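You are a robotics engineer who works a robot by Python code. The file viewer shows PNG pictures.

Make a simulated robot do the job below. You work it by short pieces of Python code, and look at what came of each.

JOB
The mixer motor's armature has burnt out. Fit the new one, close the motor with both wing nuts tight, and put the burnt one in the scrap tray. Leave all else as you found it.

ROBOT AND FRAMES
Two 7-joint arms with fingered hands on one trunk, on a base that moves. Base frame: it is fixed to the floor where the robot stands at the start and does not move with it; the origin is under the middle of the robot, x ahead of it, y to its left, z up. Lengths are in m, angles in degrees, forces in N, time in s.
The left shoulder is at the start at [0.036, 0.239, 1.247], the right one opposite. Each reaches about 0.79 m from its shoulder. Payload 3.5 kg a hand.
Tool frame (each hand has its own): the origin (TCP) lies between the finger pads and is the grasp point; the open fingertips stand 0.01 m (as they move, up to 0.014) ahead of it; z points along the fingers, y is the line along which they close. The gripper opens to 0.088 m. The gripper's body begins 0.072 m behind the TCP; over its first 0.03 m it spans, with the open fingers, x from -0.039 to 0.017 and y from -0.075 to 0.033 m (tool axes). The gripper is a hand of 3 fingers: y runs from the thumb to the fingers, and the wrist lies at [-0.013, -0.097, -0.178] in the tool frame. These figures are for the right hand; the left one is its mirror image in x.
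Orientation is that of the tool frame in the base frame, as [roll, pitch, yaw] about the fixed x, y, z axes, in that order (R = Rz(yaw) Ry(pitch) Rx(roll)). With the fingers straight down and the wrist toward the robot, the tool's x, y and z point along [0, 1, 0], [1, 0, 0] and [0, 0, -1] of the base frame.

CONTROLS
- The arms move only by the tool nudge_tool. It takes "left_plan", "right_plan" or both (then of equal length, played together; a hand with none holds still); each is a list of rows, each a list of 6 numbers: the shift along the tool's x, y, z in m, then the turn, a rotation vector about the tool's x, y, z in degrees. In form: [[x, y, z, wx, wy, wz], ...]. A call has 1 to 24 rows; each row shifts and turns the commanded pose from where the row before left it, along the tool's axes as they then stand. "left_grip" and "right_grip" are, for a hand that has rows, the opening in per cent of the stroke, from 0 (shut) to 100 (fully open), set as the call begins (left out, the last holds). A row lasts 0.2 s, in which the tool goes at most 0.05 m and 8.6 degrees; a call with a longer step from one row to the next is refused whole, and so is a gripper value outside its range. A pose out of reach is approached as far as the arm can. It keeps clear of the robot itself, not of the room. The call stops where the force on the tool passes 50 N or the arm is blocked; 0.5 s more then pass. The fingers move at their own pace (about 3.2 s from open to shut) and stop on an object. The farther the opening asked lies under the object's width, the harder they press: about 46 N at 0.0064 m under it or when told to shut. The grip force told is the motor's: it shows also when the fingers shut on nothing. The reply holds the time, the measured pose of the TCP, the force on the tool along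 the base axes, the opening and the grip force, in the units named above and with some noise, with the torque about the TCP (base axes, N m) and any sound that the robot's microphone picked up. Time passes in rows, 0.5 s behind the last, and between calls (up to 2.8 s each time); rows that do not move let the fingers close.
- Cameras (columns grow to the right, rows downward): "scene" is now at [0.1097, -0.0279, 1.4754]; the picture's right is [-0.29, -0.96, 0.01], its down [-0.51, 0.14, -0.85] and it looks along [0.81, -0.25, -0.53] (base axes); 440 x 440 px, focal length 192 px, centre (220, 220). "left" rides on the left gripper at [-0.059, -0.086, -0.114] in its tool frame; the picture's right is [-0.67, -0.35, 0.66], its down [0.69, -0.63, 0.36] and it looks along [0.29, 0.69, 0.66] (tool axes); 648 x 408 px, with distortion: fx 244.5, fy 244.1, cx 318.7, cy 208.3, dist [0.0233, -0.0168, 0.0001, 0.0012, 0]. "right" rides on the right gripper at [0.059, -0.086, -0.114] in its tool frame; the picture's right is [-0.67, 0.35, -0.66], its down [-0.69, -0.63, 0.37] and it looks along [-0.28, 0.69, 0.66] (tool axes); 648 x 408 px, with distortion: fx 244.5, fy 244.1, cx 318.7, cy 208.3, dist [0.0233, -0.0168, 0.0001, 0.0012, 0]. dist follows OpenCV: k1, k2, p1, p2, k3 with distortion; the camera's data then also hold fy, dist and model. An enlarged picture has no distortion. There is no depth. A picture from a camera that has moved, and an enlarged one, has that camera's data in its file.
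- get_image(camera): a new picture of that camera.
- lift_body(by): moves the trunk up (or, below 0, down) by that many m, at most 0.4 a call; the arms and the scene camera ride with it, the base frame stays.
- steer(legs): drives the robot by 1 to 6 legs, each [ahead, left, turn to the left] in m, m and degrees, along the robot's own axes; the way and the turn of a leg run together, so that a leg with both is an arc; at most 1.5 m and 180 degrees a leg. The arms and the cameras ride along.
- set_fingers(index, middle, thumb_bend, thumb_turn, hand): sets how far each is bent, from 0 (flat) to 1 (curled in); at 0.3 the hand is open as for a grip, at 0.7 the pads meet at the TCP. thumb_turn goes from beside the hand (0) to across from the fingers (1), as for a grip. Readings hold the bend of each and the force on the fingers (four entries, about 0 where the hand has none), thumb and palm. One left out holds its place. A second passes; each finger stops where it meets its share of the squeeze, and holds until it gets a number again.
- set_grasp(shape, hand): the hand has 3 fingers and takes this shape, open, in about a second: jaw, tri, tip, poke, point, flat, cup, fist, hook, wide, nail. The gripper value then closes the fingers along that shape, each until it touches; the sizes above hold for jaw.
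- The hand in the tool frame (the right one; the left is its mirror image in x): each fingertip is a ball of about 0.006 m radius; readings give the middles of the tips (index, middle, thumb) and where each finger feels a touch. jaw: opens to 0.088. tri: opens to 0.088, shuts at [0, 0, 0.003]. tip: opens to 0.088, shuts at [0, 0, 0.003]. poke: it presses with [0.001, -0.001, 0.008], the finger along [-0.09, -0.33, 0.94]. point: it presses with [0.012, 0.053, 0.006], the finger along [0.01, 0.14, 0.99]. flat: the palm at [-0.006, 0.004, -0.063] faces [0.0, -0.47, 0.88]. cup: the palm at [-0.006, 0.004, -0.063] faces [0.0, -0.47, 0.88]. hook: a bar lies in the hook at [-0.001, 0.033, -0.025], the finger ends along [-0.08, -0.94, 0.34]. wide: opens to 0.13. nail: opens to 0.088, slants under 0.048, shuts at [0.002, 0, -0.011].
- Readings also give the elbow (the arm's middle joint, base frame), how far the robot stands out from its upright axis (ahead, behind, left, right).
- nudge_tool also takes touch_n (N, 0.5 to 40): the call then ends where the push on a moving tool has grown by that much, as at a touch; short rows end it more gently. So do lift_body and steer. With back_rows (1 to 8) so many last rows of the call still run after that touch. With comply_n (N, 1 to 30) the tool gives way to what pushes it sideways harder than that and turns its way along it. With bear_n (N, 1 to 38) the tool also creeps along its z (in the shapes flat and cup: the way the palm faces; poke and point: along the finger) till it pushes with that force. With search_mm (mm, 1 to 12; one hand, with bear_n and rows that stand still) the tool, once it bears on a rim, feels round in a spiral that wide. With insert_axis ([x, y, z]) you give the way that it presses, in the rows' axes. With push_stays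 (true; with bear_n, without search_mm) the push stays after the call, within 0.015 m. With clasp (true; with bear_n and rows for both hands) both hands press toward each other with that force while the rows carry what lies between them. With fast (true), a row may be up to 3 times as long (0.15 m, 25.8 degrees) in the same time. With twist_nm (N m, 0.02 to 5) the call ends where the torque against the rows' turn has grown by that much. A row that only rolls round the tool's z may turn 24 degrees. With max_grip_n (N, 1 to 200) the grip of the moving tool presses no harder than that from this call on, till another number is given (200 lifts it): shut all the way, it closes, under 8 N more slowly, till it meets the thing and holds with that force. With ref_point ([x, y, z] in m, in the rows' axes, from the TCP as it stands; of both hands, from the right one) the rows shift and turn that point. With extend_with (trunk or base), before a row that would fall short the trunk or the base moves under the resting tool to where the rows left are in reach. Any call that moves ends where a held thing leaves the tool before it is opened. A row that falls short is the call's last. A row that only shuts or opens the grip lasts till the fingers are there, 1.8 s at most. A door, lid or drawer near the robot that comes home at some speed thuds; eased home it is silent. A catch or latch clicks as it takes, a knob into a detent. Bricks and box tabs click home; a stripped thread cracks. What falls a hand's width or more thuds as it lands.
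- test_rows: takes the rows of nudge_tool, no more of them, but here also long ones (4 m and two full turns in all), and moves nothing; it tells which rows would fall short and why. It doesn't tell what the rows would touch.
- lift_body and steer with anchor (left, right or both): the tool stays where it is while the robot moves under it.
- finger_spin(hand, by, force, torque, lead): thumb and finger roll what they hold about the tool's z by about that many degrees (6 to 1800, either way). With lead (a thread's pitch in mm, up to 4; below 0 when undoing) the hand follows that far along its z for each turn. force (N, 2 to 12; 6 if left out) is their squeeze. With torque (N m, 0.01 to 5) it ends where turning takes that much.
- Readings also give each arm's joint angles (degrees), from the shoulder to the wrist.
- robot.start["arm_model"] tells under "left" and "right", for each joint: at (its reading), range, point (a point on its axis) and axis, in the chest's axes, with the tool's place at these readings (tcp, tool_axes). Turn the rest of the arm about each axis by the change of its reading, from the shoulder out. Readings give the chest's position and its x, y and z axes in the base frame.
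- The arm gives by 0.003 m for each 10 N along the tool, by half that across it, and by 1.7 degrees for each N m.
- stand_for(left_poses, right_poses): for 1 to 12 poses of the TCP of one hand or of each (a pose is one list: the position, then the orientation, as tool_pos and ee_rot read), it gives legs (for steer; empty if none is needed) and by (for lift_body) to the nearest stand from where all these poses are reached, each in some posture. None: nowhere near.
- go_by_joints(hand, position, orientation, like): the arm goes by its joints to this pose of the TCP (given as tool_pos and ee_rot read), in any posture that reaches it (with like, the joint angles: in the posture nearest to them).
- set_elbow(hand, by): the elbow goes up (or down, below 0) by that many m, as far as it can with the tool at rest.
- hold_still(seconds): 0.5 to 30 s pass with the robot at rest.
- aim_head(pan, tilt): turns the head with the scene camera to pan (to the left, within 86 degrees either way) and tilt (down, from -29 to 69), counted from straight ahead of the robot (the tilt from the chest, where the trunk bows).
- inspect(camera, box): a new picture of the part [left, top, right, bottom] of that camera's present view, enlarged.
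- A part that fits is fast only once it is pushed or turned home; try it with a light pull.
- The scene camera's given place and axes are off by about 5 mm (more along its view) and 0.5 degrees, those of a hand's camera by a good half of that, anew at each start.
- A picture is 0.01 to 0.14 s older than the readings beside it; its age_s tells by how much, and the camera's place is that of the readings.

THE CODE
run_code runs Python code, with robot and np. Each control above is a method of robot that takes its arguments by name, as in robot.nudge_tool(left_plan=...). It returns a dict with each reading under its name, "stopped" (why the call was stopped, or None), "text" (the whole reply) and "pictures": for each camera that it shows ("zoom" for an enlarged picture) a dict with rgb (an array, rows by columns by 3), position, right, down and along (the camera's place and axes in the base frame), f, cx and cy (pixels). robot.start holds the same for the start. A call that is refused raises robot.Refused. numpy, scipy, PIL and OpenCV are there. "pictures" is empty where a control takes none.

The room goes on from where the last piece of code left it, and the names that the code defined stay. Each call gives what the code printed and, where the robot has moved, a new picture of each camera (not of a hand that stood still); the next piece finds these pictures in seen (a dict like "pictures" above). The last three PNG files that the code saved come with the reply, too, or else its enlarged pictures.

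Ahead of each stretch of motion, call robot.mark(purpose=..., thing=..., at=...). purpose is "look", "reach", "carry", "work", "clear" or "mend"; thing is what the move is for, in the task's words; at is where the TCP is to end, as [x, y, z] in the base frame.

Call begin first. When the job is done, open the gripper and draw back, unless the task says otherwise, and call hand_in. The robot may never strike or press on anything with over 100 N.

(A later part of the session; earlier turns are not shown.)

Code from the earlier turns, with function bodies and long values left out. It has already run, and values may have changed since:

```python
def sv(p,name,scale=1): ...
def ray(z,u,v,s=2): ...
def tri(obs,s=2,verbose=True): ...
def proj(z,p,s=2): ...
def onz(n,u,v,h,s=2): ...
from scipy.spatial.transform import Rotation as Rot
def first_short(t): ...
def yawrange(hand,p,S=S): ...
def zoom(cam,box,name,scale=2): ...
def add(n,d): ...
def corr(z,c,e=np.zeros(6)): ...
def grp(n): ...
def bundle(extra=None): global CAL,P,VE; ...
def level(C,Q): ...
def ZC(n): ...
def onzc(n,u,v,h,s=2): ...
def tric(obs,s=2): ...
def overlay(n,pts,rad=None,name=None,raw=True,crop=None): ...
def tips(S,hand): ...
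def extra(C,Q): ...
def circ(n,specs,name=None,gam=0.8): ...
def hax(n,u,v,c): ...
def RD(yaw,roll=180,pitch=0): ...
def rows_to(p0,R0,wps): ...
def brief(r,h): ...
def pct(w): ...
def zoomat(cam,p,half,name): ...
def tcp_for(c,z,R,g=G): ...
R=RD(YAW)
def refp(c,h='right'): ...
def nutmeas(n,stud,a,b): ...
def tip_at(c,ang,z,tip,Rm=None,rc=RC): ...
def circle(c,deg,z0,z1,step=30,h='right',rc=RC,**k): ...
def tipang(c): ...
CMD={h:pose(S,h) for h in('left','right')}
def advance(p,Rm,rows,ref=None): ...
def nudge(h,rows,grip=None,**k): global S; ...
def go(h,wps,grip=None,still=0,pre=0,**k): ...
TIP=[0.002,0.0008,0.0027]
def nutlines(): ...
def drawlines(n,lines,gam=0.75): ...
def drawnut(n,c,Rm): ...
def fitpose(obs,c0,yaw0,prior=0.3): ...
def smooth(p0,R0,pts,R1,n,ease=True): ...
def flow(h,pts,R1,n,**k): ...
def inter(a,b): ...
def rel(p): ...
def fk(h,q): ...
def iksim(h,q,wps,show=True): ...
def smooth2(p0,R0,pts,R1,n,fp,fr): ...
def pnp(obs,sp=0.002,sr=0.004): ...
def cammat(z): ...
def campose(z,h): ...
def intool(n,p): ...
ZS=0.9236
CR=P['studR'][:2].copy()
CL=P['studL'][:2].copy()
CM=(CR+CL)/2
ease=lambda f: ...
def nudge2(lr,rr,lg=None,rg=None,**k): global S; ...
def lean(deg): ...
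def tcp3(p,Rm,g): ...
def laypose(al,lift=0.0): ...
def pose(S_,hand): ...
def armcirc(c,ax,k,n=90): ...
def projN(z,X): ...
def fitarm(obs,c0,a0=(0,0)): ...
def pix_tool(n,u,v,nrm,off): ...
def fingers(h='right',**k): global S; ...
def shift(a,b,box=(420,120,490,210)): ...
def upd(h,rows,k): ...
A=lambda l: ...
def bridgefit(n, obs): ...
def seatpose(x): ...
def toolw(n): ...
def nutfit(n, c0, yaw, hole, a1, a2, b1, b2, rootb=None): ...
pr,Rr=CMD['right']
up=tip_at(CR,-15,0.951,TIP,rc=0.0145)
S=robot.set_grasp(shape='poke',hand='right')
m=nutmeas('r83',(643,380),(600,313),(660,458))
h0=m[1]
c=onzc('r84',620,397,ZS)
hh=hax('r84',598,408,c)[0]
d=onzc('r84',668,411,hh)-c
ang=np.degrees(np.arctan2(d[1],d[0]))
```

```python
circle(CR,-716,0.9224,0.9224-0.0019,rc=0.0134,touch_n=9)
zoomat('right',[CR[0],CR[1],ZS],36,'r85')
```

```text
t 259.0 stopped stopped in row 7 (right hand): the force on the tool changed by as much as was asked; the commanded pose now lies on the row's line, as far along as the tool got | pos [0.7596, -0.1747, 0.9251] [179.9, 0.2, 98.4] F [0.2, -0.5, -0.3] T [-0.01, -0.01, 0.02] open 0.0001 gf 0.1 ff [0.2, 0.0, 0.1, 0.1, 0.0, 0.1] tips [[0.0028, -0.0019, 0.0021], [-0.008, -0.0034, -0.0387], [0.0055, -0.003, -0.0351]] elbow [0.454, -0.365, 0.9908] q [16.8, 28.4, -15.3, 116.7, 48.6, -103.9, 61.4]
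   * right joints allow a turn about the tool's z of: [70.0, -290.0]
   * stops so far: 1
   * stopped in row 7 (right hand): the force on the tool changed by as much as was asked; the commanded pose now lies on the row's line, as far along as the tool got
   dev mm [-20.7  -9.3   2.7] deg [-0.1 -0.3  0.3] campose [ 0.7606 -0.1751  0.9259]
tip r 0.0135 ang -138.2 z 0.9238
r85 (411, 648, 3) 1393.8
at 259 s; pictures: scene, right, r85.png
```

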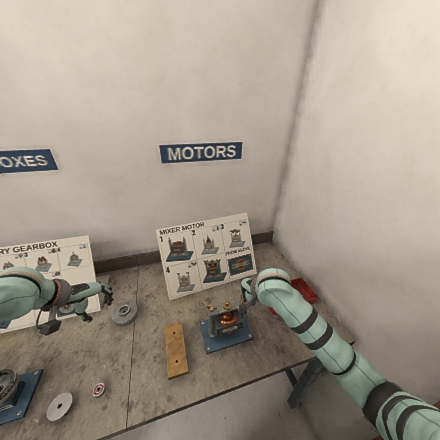

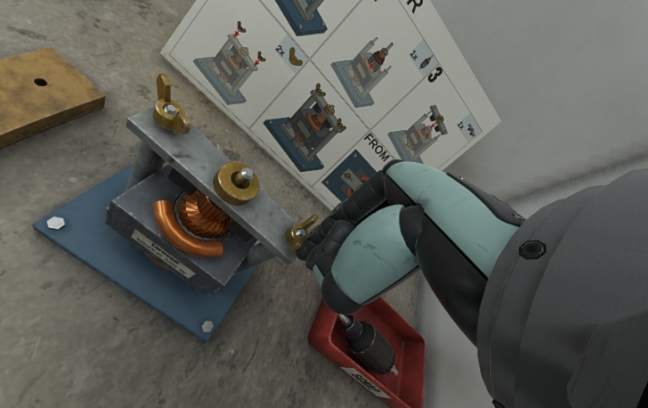

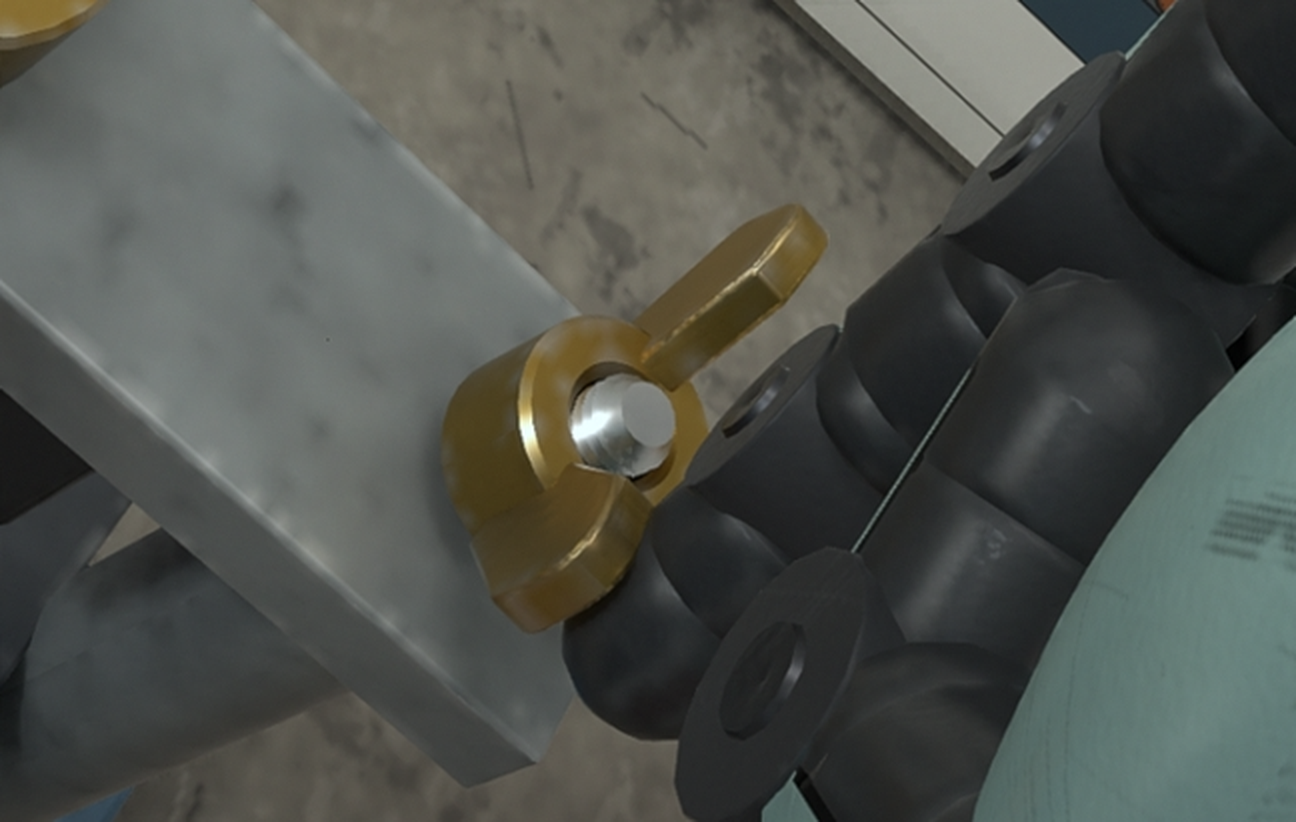

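```python
for n_,uv in(('r83',(643,380)),('r84',(620,397)),('r85',(649,415))):pnp([('studR',n_,uv)],sr=0.001)
c0=np.array([CR[0],CR[1],0.922])
c3,R3=fitpose([('r83',(0,0,0),(633,385)),('r83',(9.4,1.5,8.2),(619,225)),('r83',(9.4,-1.5,8.2),(657,204)),('r83',(-9.4,1.5,8.2),(742,514)),('r83',(-9.4,-1.5,8.2),(779,490)),('r83',(9.2,1.5,-6.3),(502,283)),('r83',(-9.2,1.5,-6.3),(611,550)),('r83',(16.6,1.5,2),(517,140)),('r83',(-16.6,1.5,2),(728,641))],c0,68)
c5,R5=fitpose([('r85',(0,0,0),(626,428)),('r85',(9.4,1.5,8.2),(757,273)),('r85',(9.4,-1.5,8.2),(785,300)),('r85',(-9.4,1.5,8.2),(620,479)),('r85',(-9.4,-1.5,8.2),(650,506)),('r85',(-9.2,1.5,-6.3),(470,542)),('r85',(-16.6,1.5,2),(493,600)),('r85',(5,1.5,0),(645,362)),('r85',(5,-1.5,0),(673,390))],c0,0)
print(hax('r85',626,428,CR))
zoomat('scene',[CR[0],CR[1],0.925],18,'s85')
drawnut('r83',np.array([CR[0],CR[1],0.9222]),Rot.from_euler('z',68.4,degrees=True).as_matrix())
drawnut('r85',np.array([CR[0],CR[1],0.9211]),Rot.from_euler('z',np.degrees(np.arctan2(R5[1,0],R5[0,0])),degrees=True).as_matrix())
```

```text
c [ 0.7713 -0.1648  0.9168] axis [ 0.008  -0.0122  0.9999] tilt 0.8 yaw 69.1 res [-6.  1. -1. -2. -0.  2. -1. -1. -0.  2. -2. -2.  2.  1.  4. -0.  4.  0.]
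c [ 0.7705 -0.1643  0.9186] axis [-0.0091  0.0107  0.9999] tilt 0.8 yaw 4.6 res [-4.  0. -2. -4.  3.  4. -3. -3.  3.  7.  3.  2. -0. -5. -3. -4.  2.  2.]
(np.float64(0.9214), array([-0.    , -0.0001]))
s85 (440, 440, 3) 2345.3
at 259 s; pictures: s85.png, n_r83.png, n_r85.png
```

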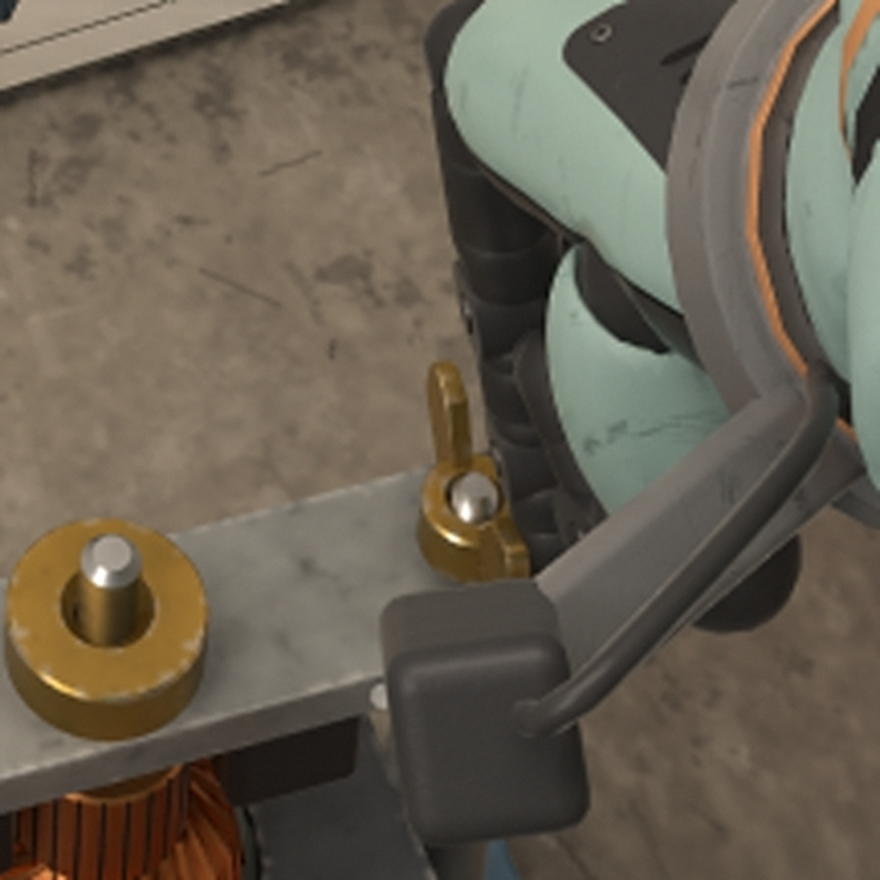

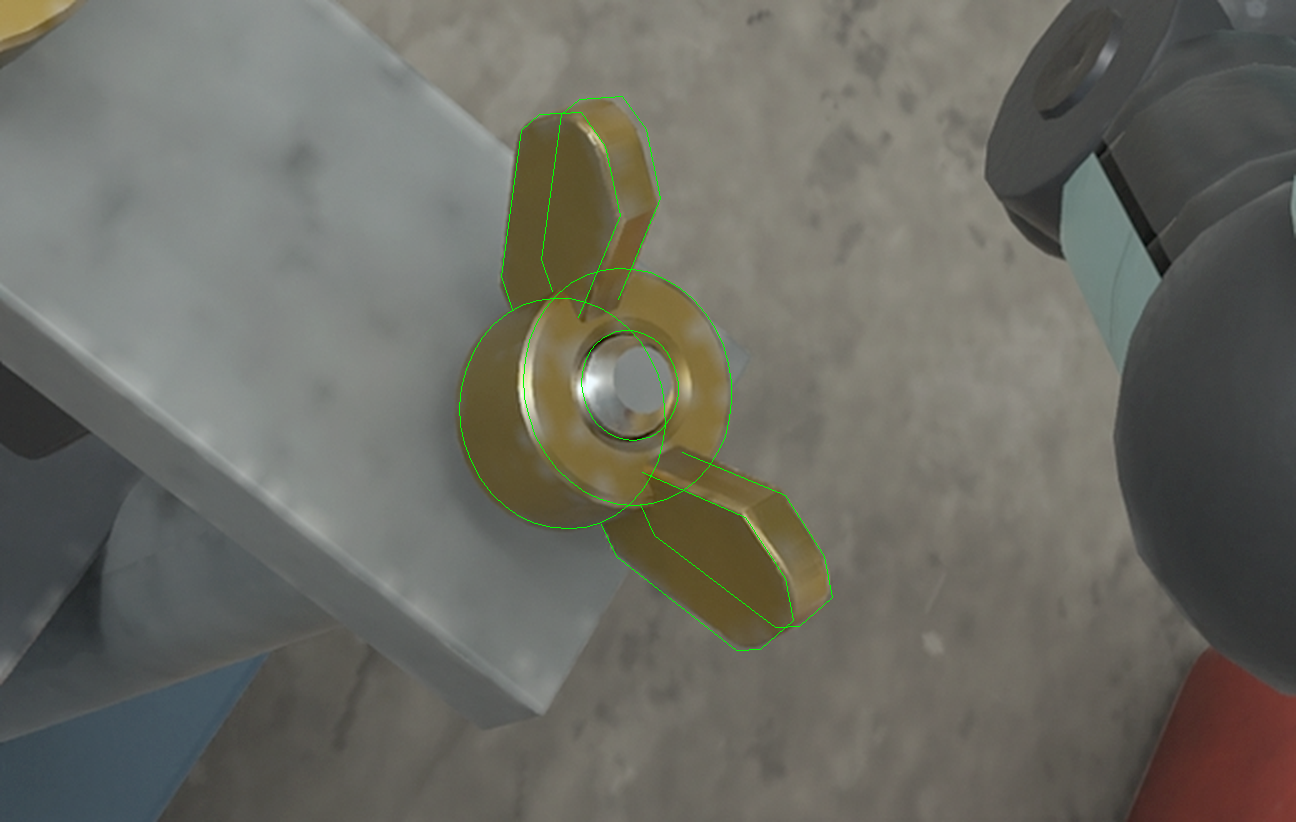

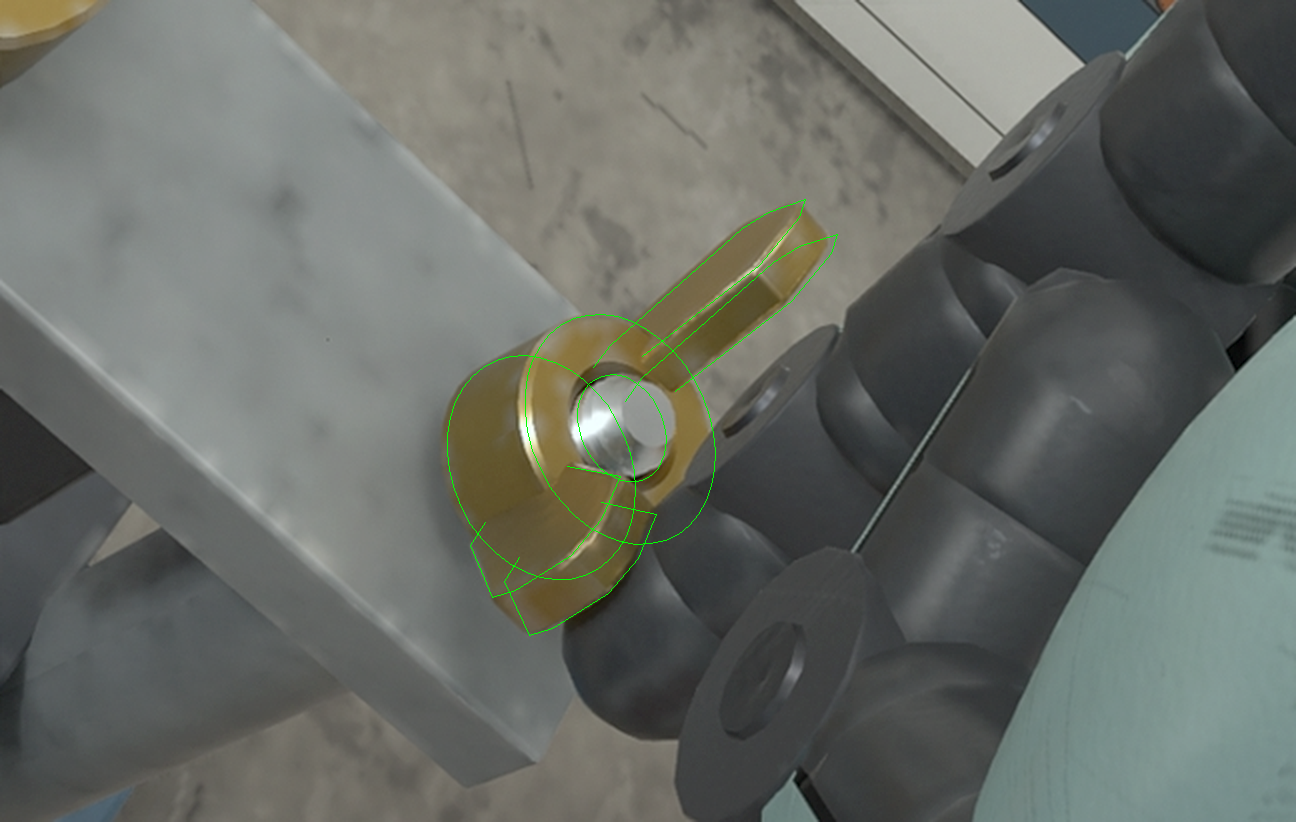

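```python
circle(CR,-100,0.9222,0.9219,step=20,rc=0.0134,touch_n=14,still=2)
zoomat('right',[CR[0],CR[1],ZS],36,'r86')
```

```text
t 260.7 stopped None | pos [0.7583, -0.1537, 0.9257] [179.8, 0.0, 98.6] F [-1.5, -1.0, 0.4] T [0.01, 0.0, -0.02] open 0.0001 gf 0.0 ff [1.9, 0.1, 0.1, 0.0, 0.0, 0.0] tips [[0.0028, -0.0019, 0.0021], [-0.008, -0.0034, -0.0387], [0.0055, -0.003, -0.0351]] elbow [0.4602, -0.3476, 0.9889] q [18.3, 26.0, -17.4, 115.9, 46.7, -104.9, 63.0]
   * left_mean force: [-0.18, -0.35, 0.1]
   * right_mean force: [-1.96, -1.02, 0.35]
   * right_touch: [[0.0026, 0.0058, -0.0043], -, -]
   * right joints allow a turn about the tool's z of: [70.0, -290.0]
   * stops so far: 1
   dev mm [-0.9  0.6 -0.2] deg [-0.1  0.   0.1] campose [ 0.7599 -0.1537  0.9244]
tip r 0.0164 ang 131.2 z 0.9223
r86 (411, 648, 3) 1397.2
at 261 s; pictures: scene, right, r86.png
```

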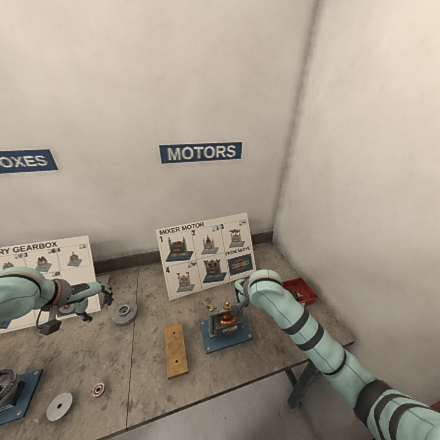

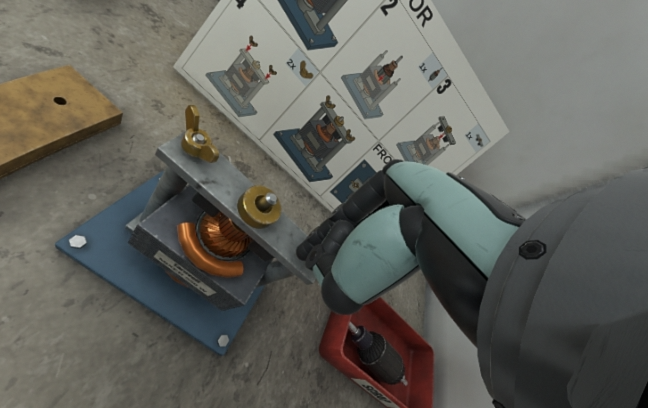

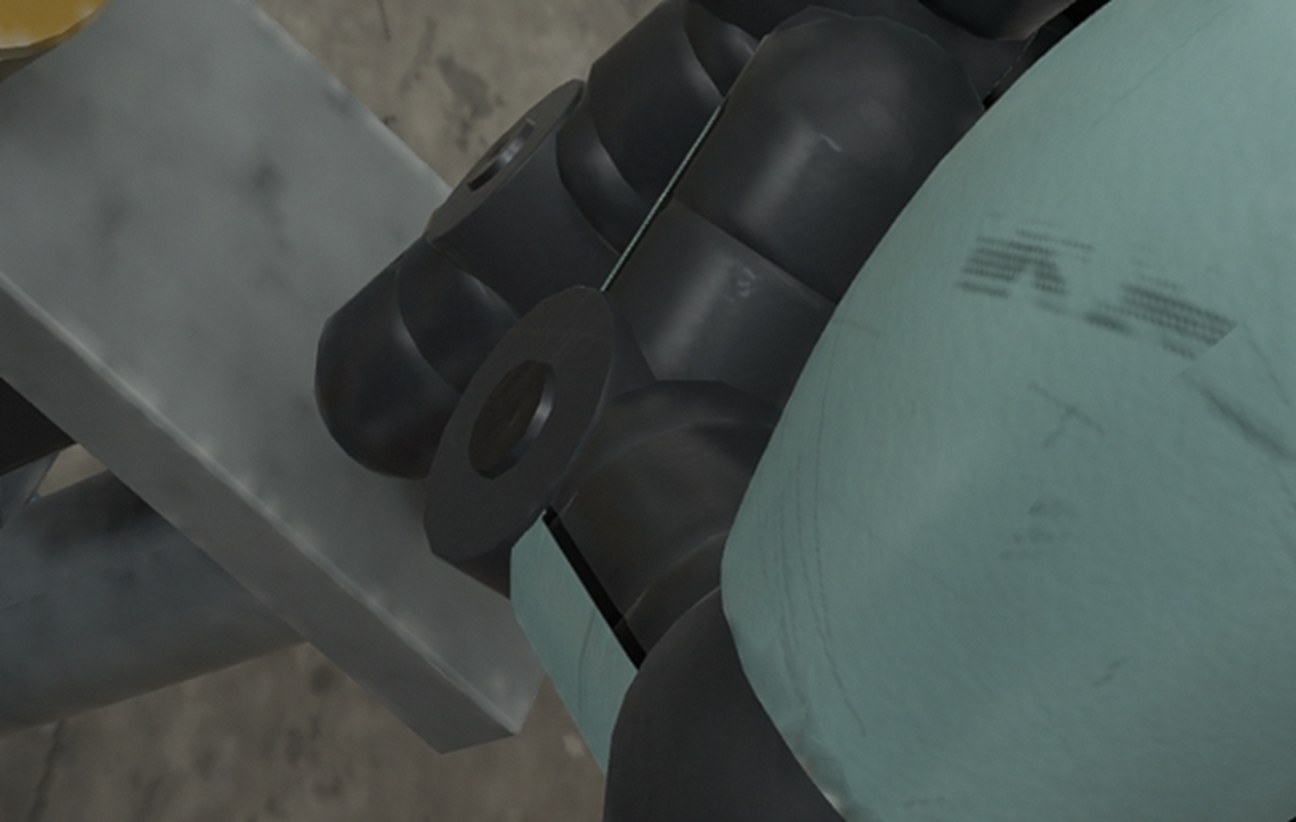

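```python
circle(CR,-491,0.9219,0.9206,step=30,rc=0.0132,touch_n=14)
zoomat('right',[CR[0],CR[1],ZS],36,'r87')
```

```text
t 265.6 stopped None | pos [0.78, -0.163, 0.9226] [179.9, 0.0, 98.6] F [-1.1, 3.1, -0.4] T [0.01, -0.01, 0.03] open 0.0001 gf 0.0 ff [2.1, 0.0, 0.1, 0.0, 0.0, 0.1] tips [[0.0009, 0.0049, 0.0042], [-0.008, -0.0034, -0.0387], [0.0055, -0.003, -0.0351]] elbow [0.4739, -0.3536, 0.9942] q [20.2, 27.2, -16.1, 111.6, 47.5, -101.4, 59.8]
   * right_touch: [[-0.003, 0.0035, 0.0046], -, -]
   * right joints allow a turn about the tool's z of: [80.0, -290.0]
   * stops so far: 1
   dev mm [-0.7  2.8  0.3] deg [-0.1 -0.  -0. ] campose [ 0.7804 -0.1628  0.9236]
tip r 0.0169 ang 8.0 z 0.9194
r87 (411, 648, 3) 1397.2
at 266 s; pictures: scene, right, r87.png
```

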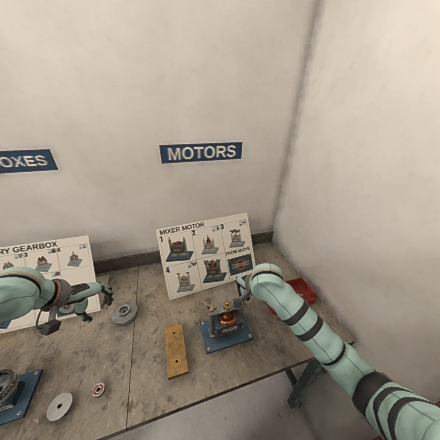

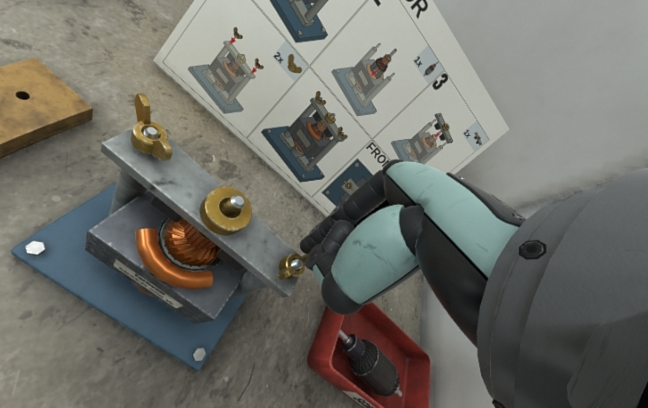

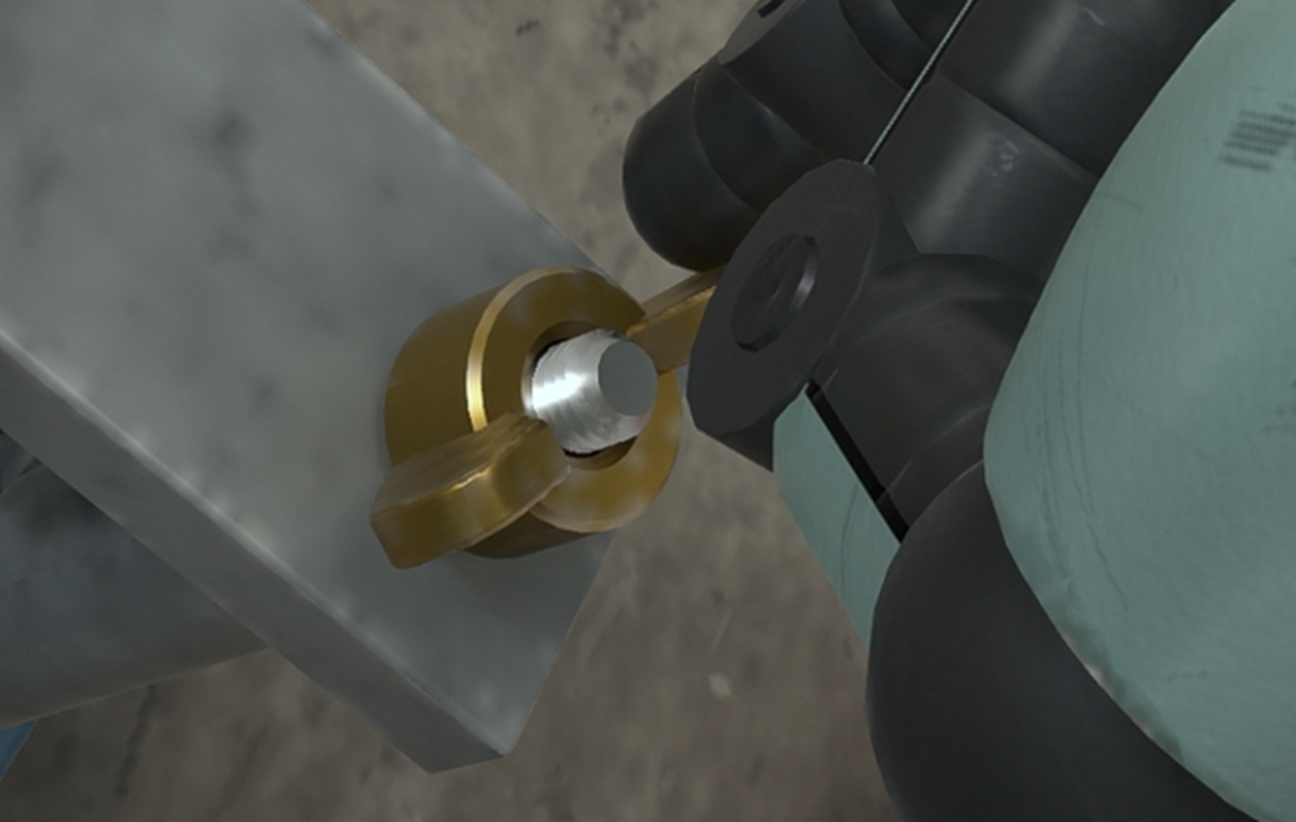

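```python
c=onzc('r87',628,378,ZS);print(c,hax('r87',585,395,c))
circle(CR,-480,0.9206,0.9196,step=30,rc=0.013,touch_n=14)
zoomat('right',[CR[0],CR[1],ZS],36,'r88');zoomat('scene',[CR[0],CR[1],0.925],18,'s88')
```

```text
[ 0.7692 -0.1631  0.9236] (np.float64(0.9197), array([-0.    , -0.0001]))
t 270.5 stopped None | pos [0.7646, -0.1768, 0.9219] [179.7, 0.0, 98.6] F [8.3, 2.4, 1.1] T [0.02, -0.03, 0.01] open 0.0001 gf 0.0 ff [8.2, 0.0, 0.0, 0.0, 0.0, 0.0] tips [[0.0004, 0.0123, 0.0055], [-0.008, -0.0034, -0.0387], [0.0055, -0.003, -0.0351]] elbow [0.4535, -0.3644, 0.9895] q [16.6, 28.6, -14.8, 115.6, 48.2, -101.7, 59.7]
   * right_touch: [[0.0, 0.0079, 0.0029], -, -]
   * right joints allow a turn about the tool's z of: [80.0, -290.0]
   * stops so far: 1
   dev mm [2.9 0.7 0.1] deg [-0.4 -0.1  0.1] campose [ 0.766  -0.1771  0.9224]
tip r 0.0149 ang -49.2 z 0.917
r88 (411, 648, 3) 1393.8
s88 (440, 440, 3) 2345.3
at 271 s; pictures: scene, right, r88.png, s88.png
```

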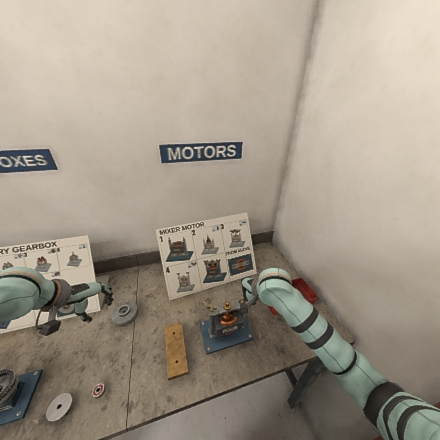

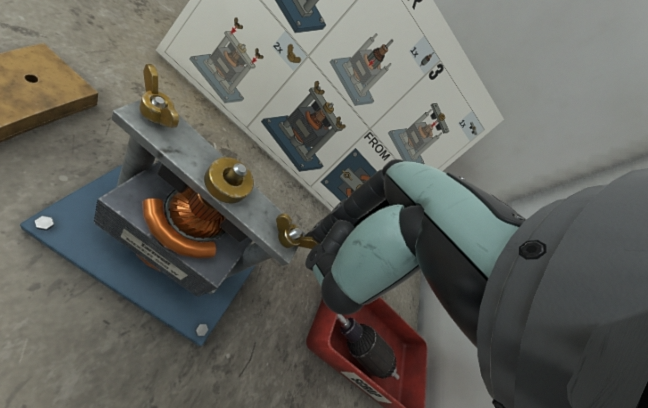

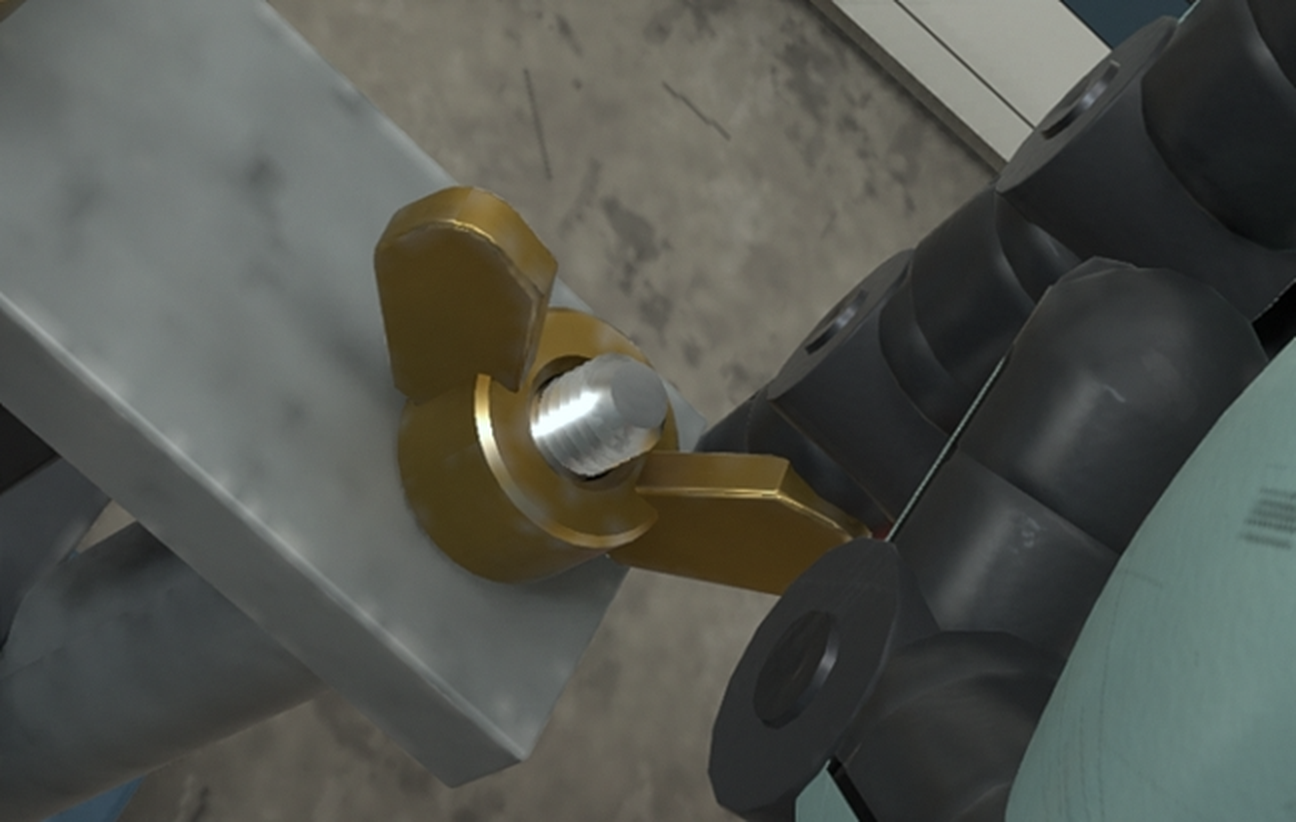

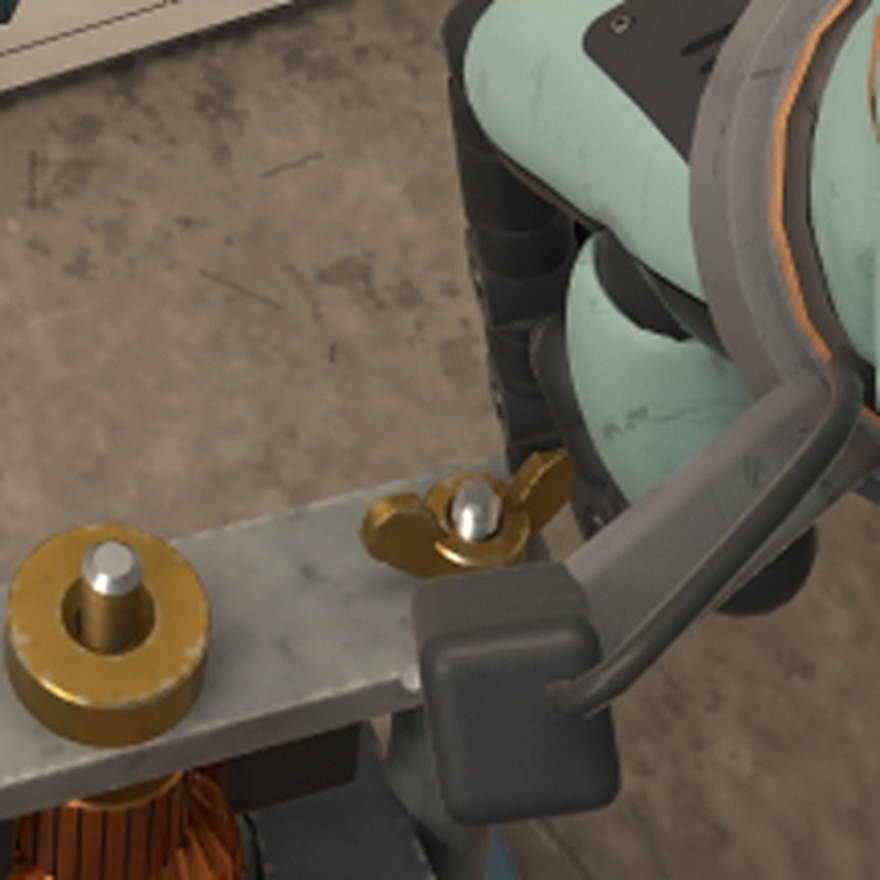

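```python
print(nutmeas('r88',(638,393),(528,370),(644,470)))
robot.mark(purpose='reach',thing='left wing nut',at=[float(v) for v in tip_at(CL,-20,0.923,TIP,rc=0.014)])
p1=tip_at(CR,-38,0.921,TIP,rc=0.016)
p2=tip_at(CL,-18,0.9232,TIP,rc=0.0145)
w=smooth(p1,R,[p1+[0,0,0.035],(p1+p2)/2+[0.004,0,0.036],p2+[0,0,0.035],p2],R,11)
go('right',[(p1,R,2)]+w)
print(tips(S,'right')[0])
zoomat('right',[CL[0],CL[1],ZS],36,'r89');zoomat('left',[CL[0],CL[1],0.925],40,'l89')
```

```text
(array([ 0.7695, -0.1633,  0.9236]), np.float64(0.9186), array([-0., -0.]), np.float64(101.30357253866697))
t 273.6 stopped None | pos [0.7658, -0.0674, 0.9258] [179.8, 0.1, 98.6] F [1.9, -0.6, 2.1] T [0.02, 0.01, 0.01] open 0.0001 gf 0.0 ff [2.2, 0.0, 0.0, 0.0, 0.0, 0.0] tips [[0.0023, -0.0002, 0.0029], [-0.008, -0.0034, -0.0387], [0.0055, -0.003, -0.0351]] elbow [0.495, -0.2909, 0.9878] q [26.5, 17.4, -26.8, 109.1, 40.7, -109.0, 71.6]
   * right_touch: [[0.0038, -0.0036, 0.0049], -, -]
   * right joints allow a turn about the tool's z of: [50.0, -300.0]
   * stops so far: 1
   dev mm [-1.6 -0.8 -0.4] deg [-0.3 -0.1 -0. ] campose [ 0.7646 -0.0681  0.9255]
[ 0.7641 -0.0659  0.9226]
r89 (411, 648, 3) 1395.5
l89 (411, 648, 3) 1980.1
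at 274 s; pictures: scene, right, r89.png, l89.png
```

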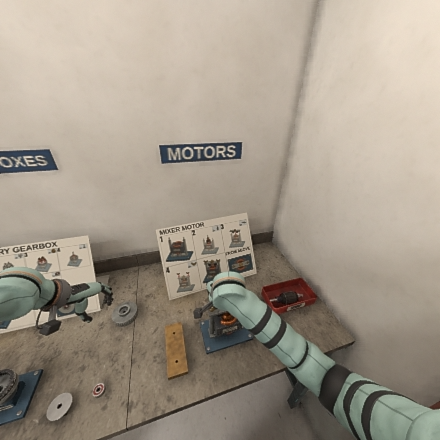

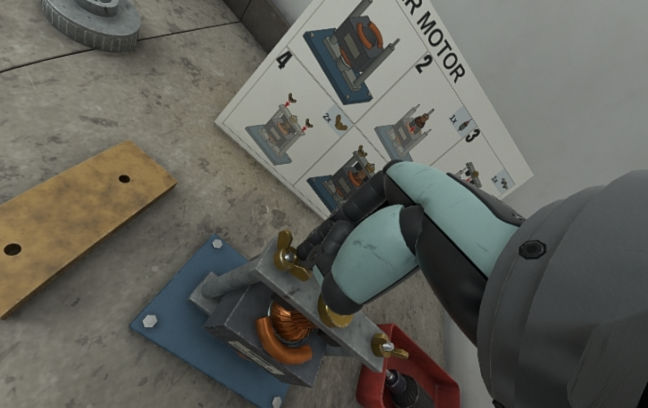

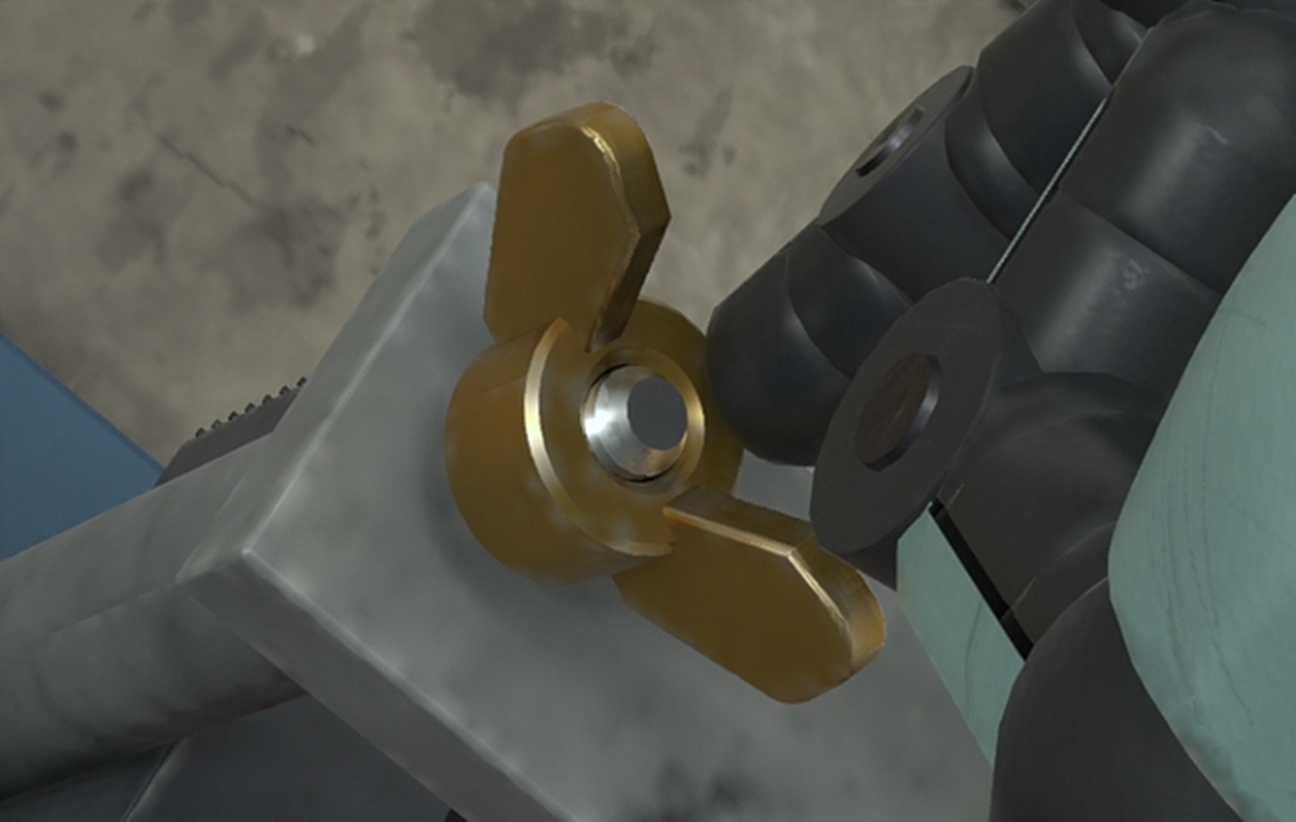

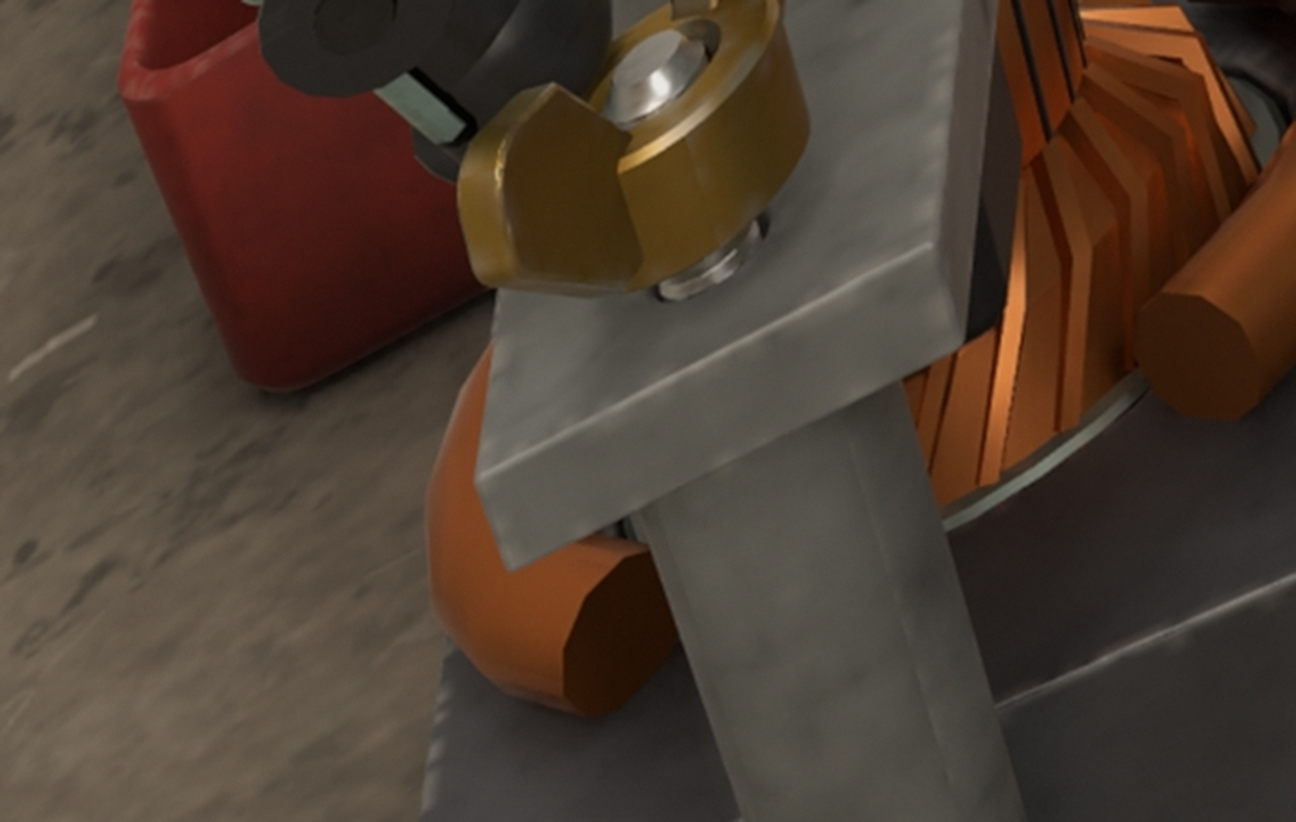

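```python
print(nutmeas('r89',(656,413),(602,346),(680,498)))
robot.mark(purpose='work',thing='left wing nut',at=[float(v) for v in tip_at(CL,-110,0.9196,TIP,rc=0.013)])
circle(CL,-695,0.9232,0.9215,step=30,rc=0.0133,touch_n=14)
zoomat('right',[CL[0],CL[1],ZS],36,'r90');zoomat('left',[CL[0],CL[1],0.925],40,'l90')
```

```text
(array([ 0.7533, -0.0618,  0.9236]), np.float64(0.9221), array([-0.0001, -0.0001]), np.float64(73.57730319735812))
t 280.6 stopped None | pos [0.7628, -0.0567, 0.9229] [-179.6, -0.2, 98.6] F [-3.6, 12.5, 2.9] T [0.07, -0.03, -0.12] open 0.0001 gf 0.1 ff [17.4, 0.0, 0.0, 0.1, 0.0, 0.1] tips [[0.0034, -0.0096, -0.0026], [-0.008, -0.0034, -0.0387], [0.0055, -0.003, -0.0351]] elbow [0.4942, -0.2894, 0.9921] q [27.1, 16.9, -27.6, 107.9, 40.8, -108.6, 72.5]
   * right_touch: [[-0.0003, -0.0074, 0.0015], -, -]
   * right joints allow a turn about the tool's z of: [50.0, -300.0]
   * stops so far: 1
   dev mm [-0.9  6.5 -0.3] deg [ 0.4  0.3 -0.1] campose [ 0.7648 -0.0563  0.9239]
tip r 0.0065 ang 73.3 z 0.9265
r90 (411, 648, 3) 1397.2
l90 (411, 648, 3) 1980.1
at 281 s; pictures: scene, right, r90.png, l90.png
```

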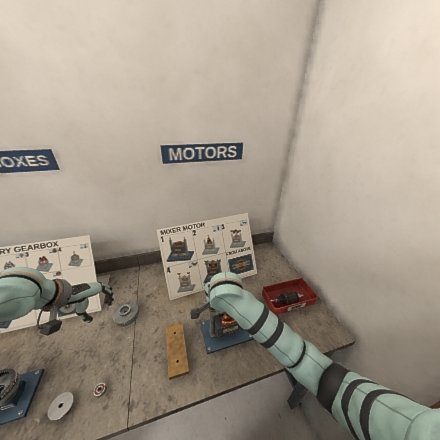

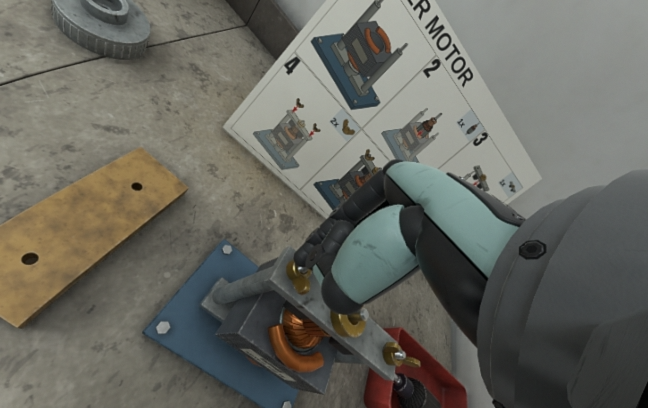

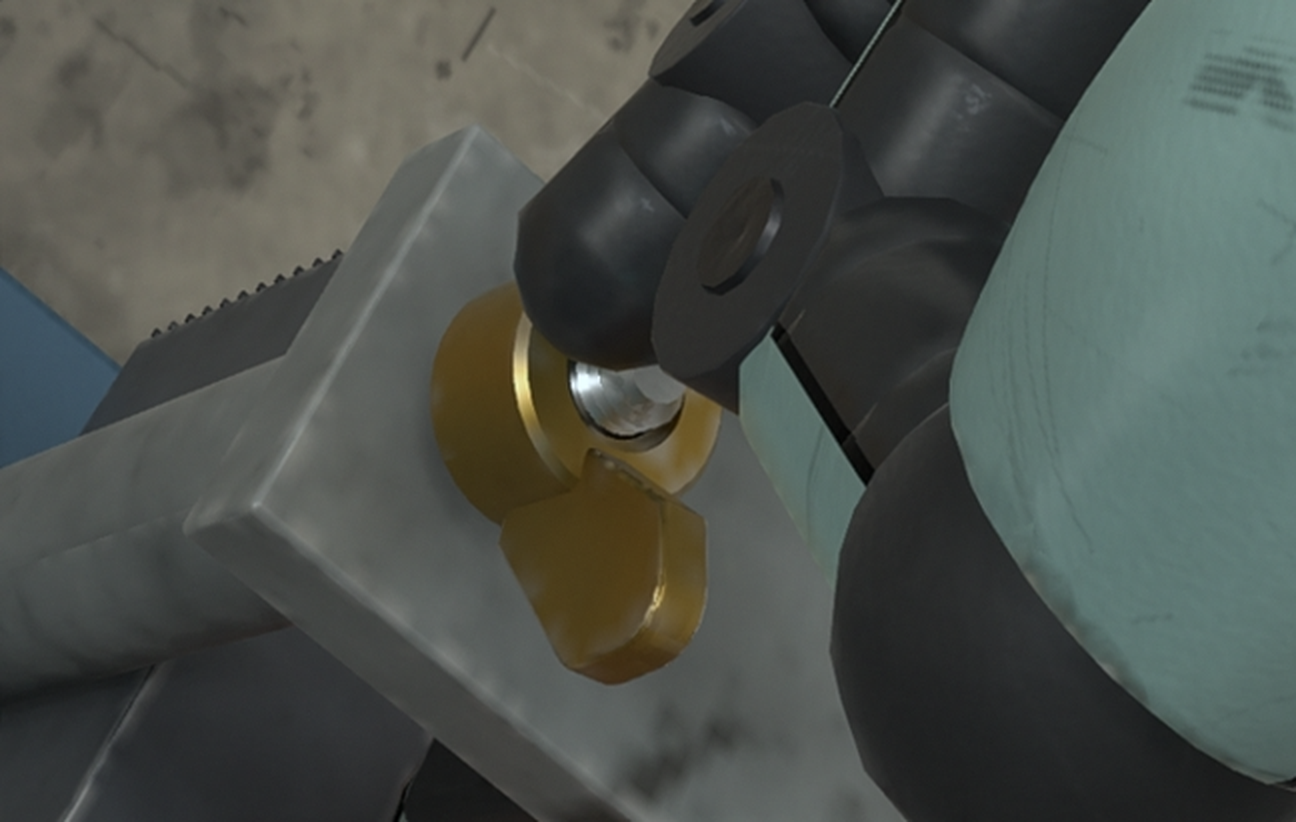

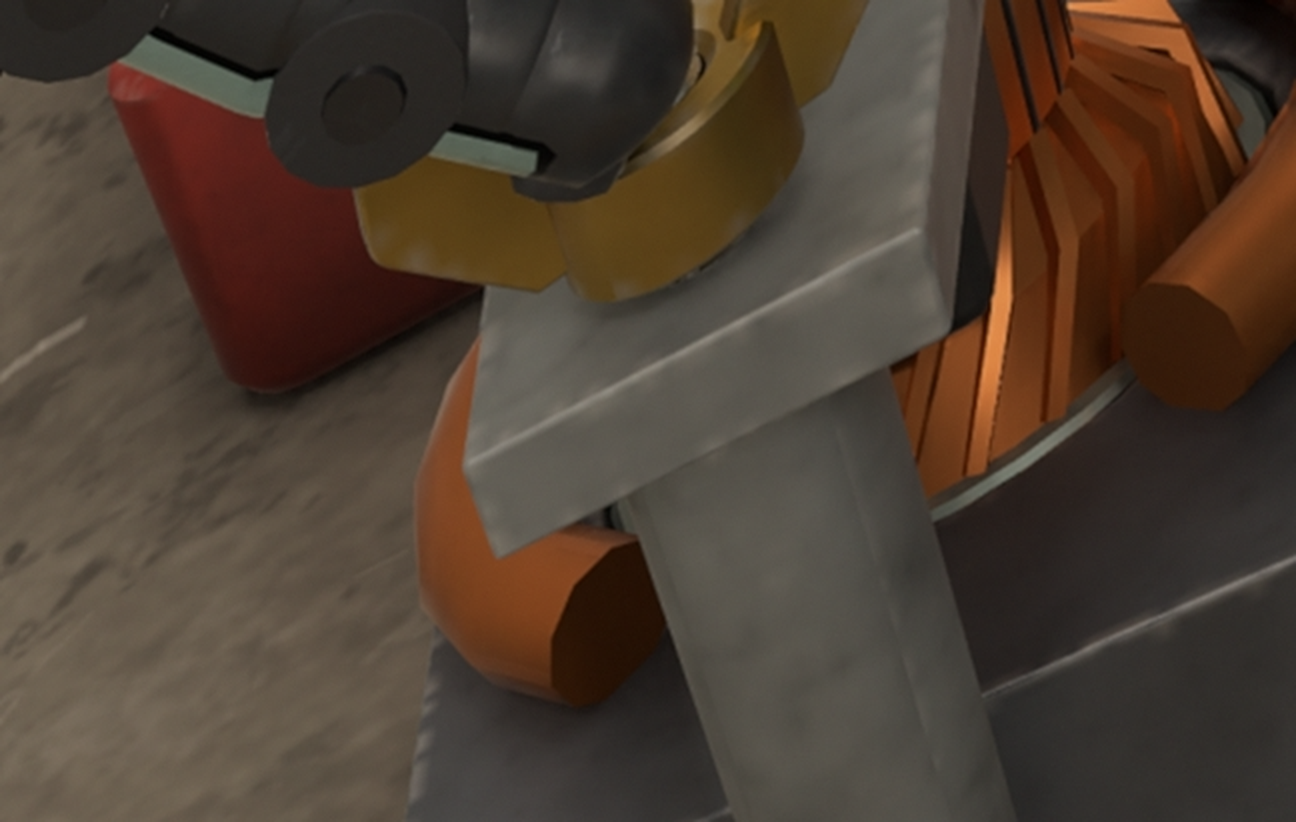

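```python
CMD['right']=(tip_at(CL,0,0.9215,TIP,rc=0.0133)+np.array([0,0.001,0]),CMD['right'][1]@Rot.from_rotvec(np.radians([-0.3,-0.2,0])).as_matrix())
robot.mark(purpose='mend',thing='left wing nut',at=[float(v) for v in tip_at(CL,85,0.9208,TIP,rc=0.0155)])
go('right',[(tip_at(CL,65,0.9235,TIP,rc=0.011),R,2),(tip_at(CL,85,0.923,TIP,rc=0.0155),R,2),(tip_at(CL,85,0.9208,TIP,rc=0.0155),R,1)])
t=tips(S,'right')[0];print(t-[CL[0],CL[1],0])
zoomat('right',[CL[0],CL[1],ZS],36,'r91');zoomat('left',[CL[0],CL[1],0.925],40,'l91')
```

```text
t 282.3 stopped None | pos [0.7521, -0.0489, 0.9197] [-179.7, 0.0, 98.5] F [0.7, 0.8, -0.6] T [0.03, -0.02, 0.02] open 0.0001 gf 0.0 ff [0.0, 0.1, 0.1, 0.0, 0.0, 0.0] tips [[0.0019, -0.0005, 0.0024], [-0.008, -0.0034, -0.0387], [0.0055, -0.003, -0.0351]] elbow [0.4885, -0.28, 0.9889] q [26.4, 15.1, -29.1, 108.9, 39.0, -110.6, 74.1]
   * right joints allow a turn about the tool's z of: [40.0, -300.0]
   * stops so far: 1
   dev mm [-0.9 -0.4 -2.4] deg [ 0.3 -0.   0.1] campose [ 0.7529 -0.0477  0.9211]
[-0.0008  0.0148  0.9187]
r91 (411, 648, 3) 1397.2
l91 (411, 648, 3) 1980.1
at 282 s; pictures: scene, right, r91.png, l91.png
```

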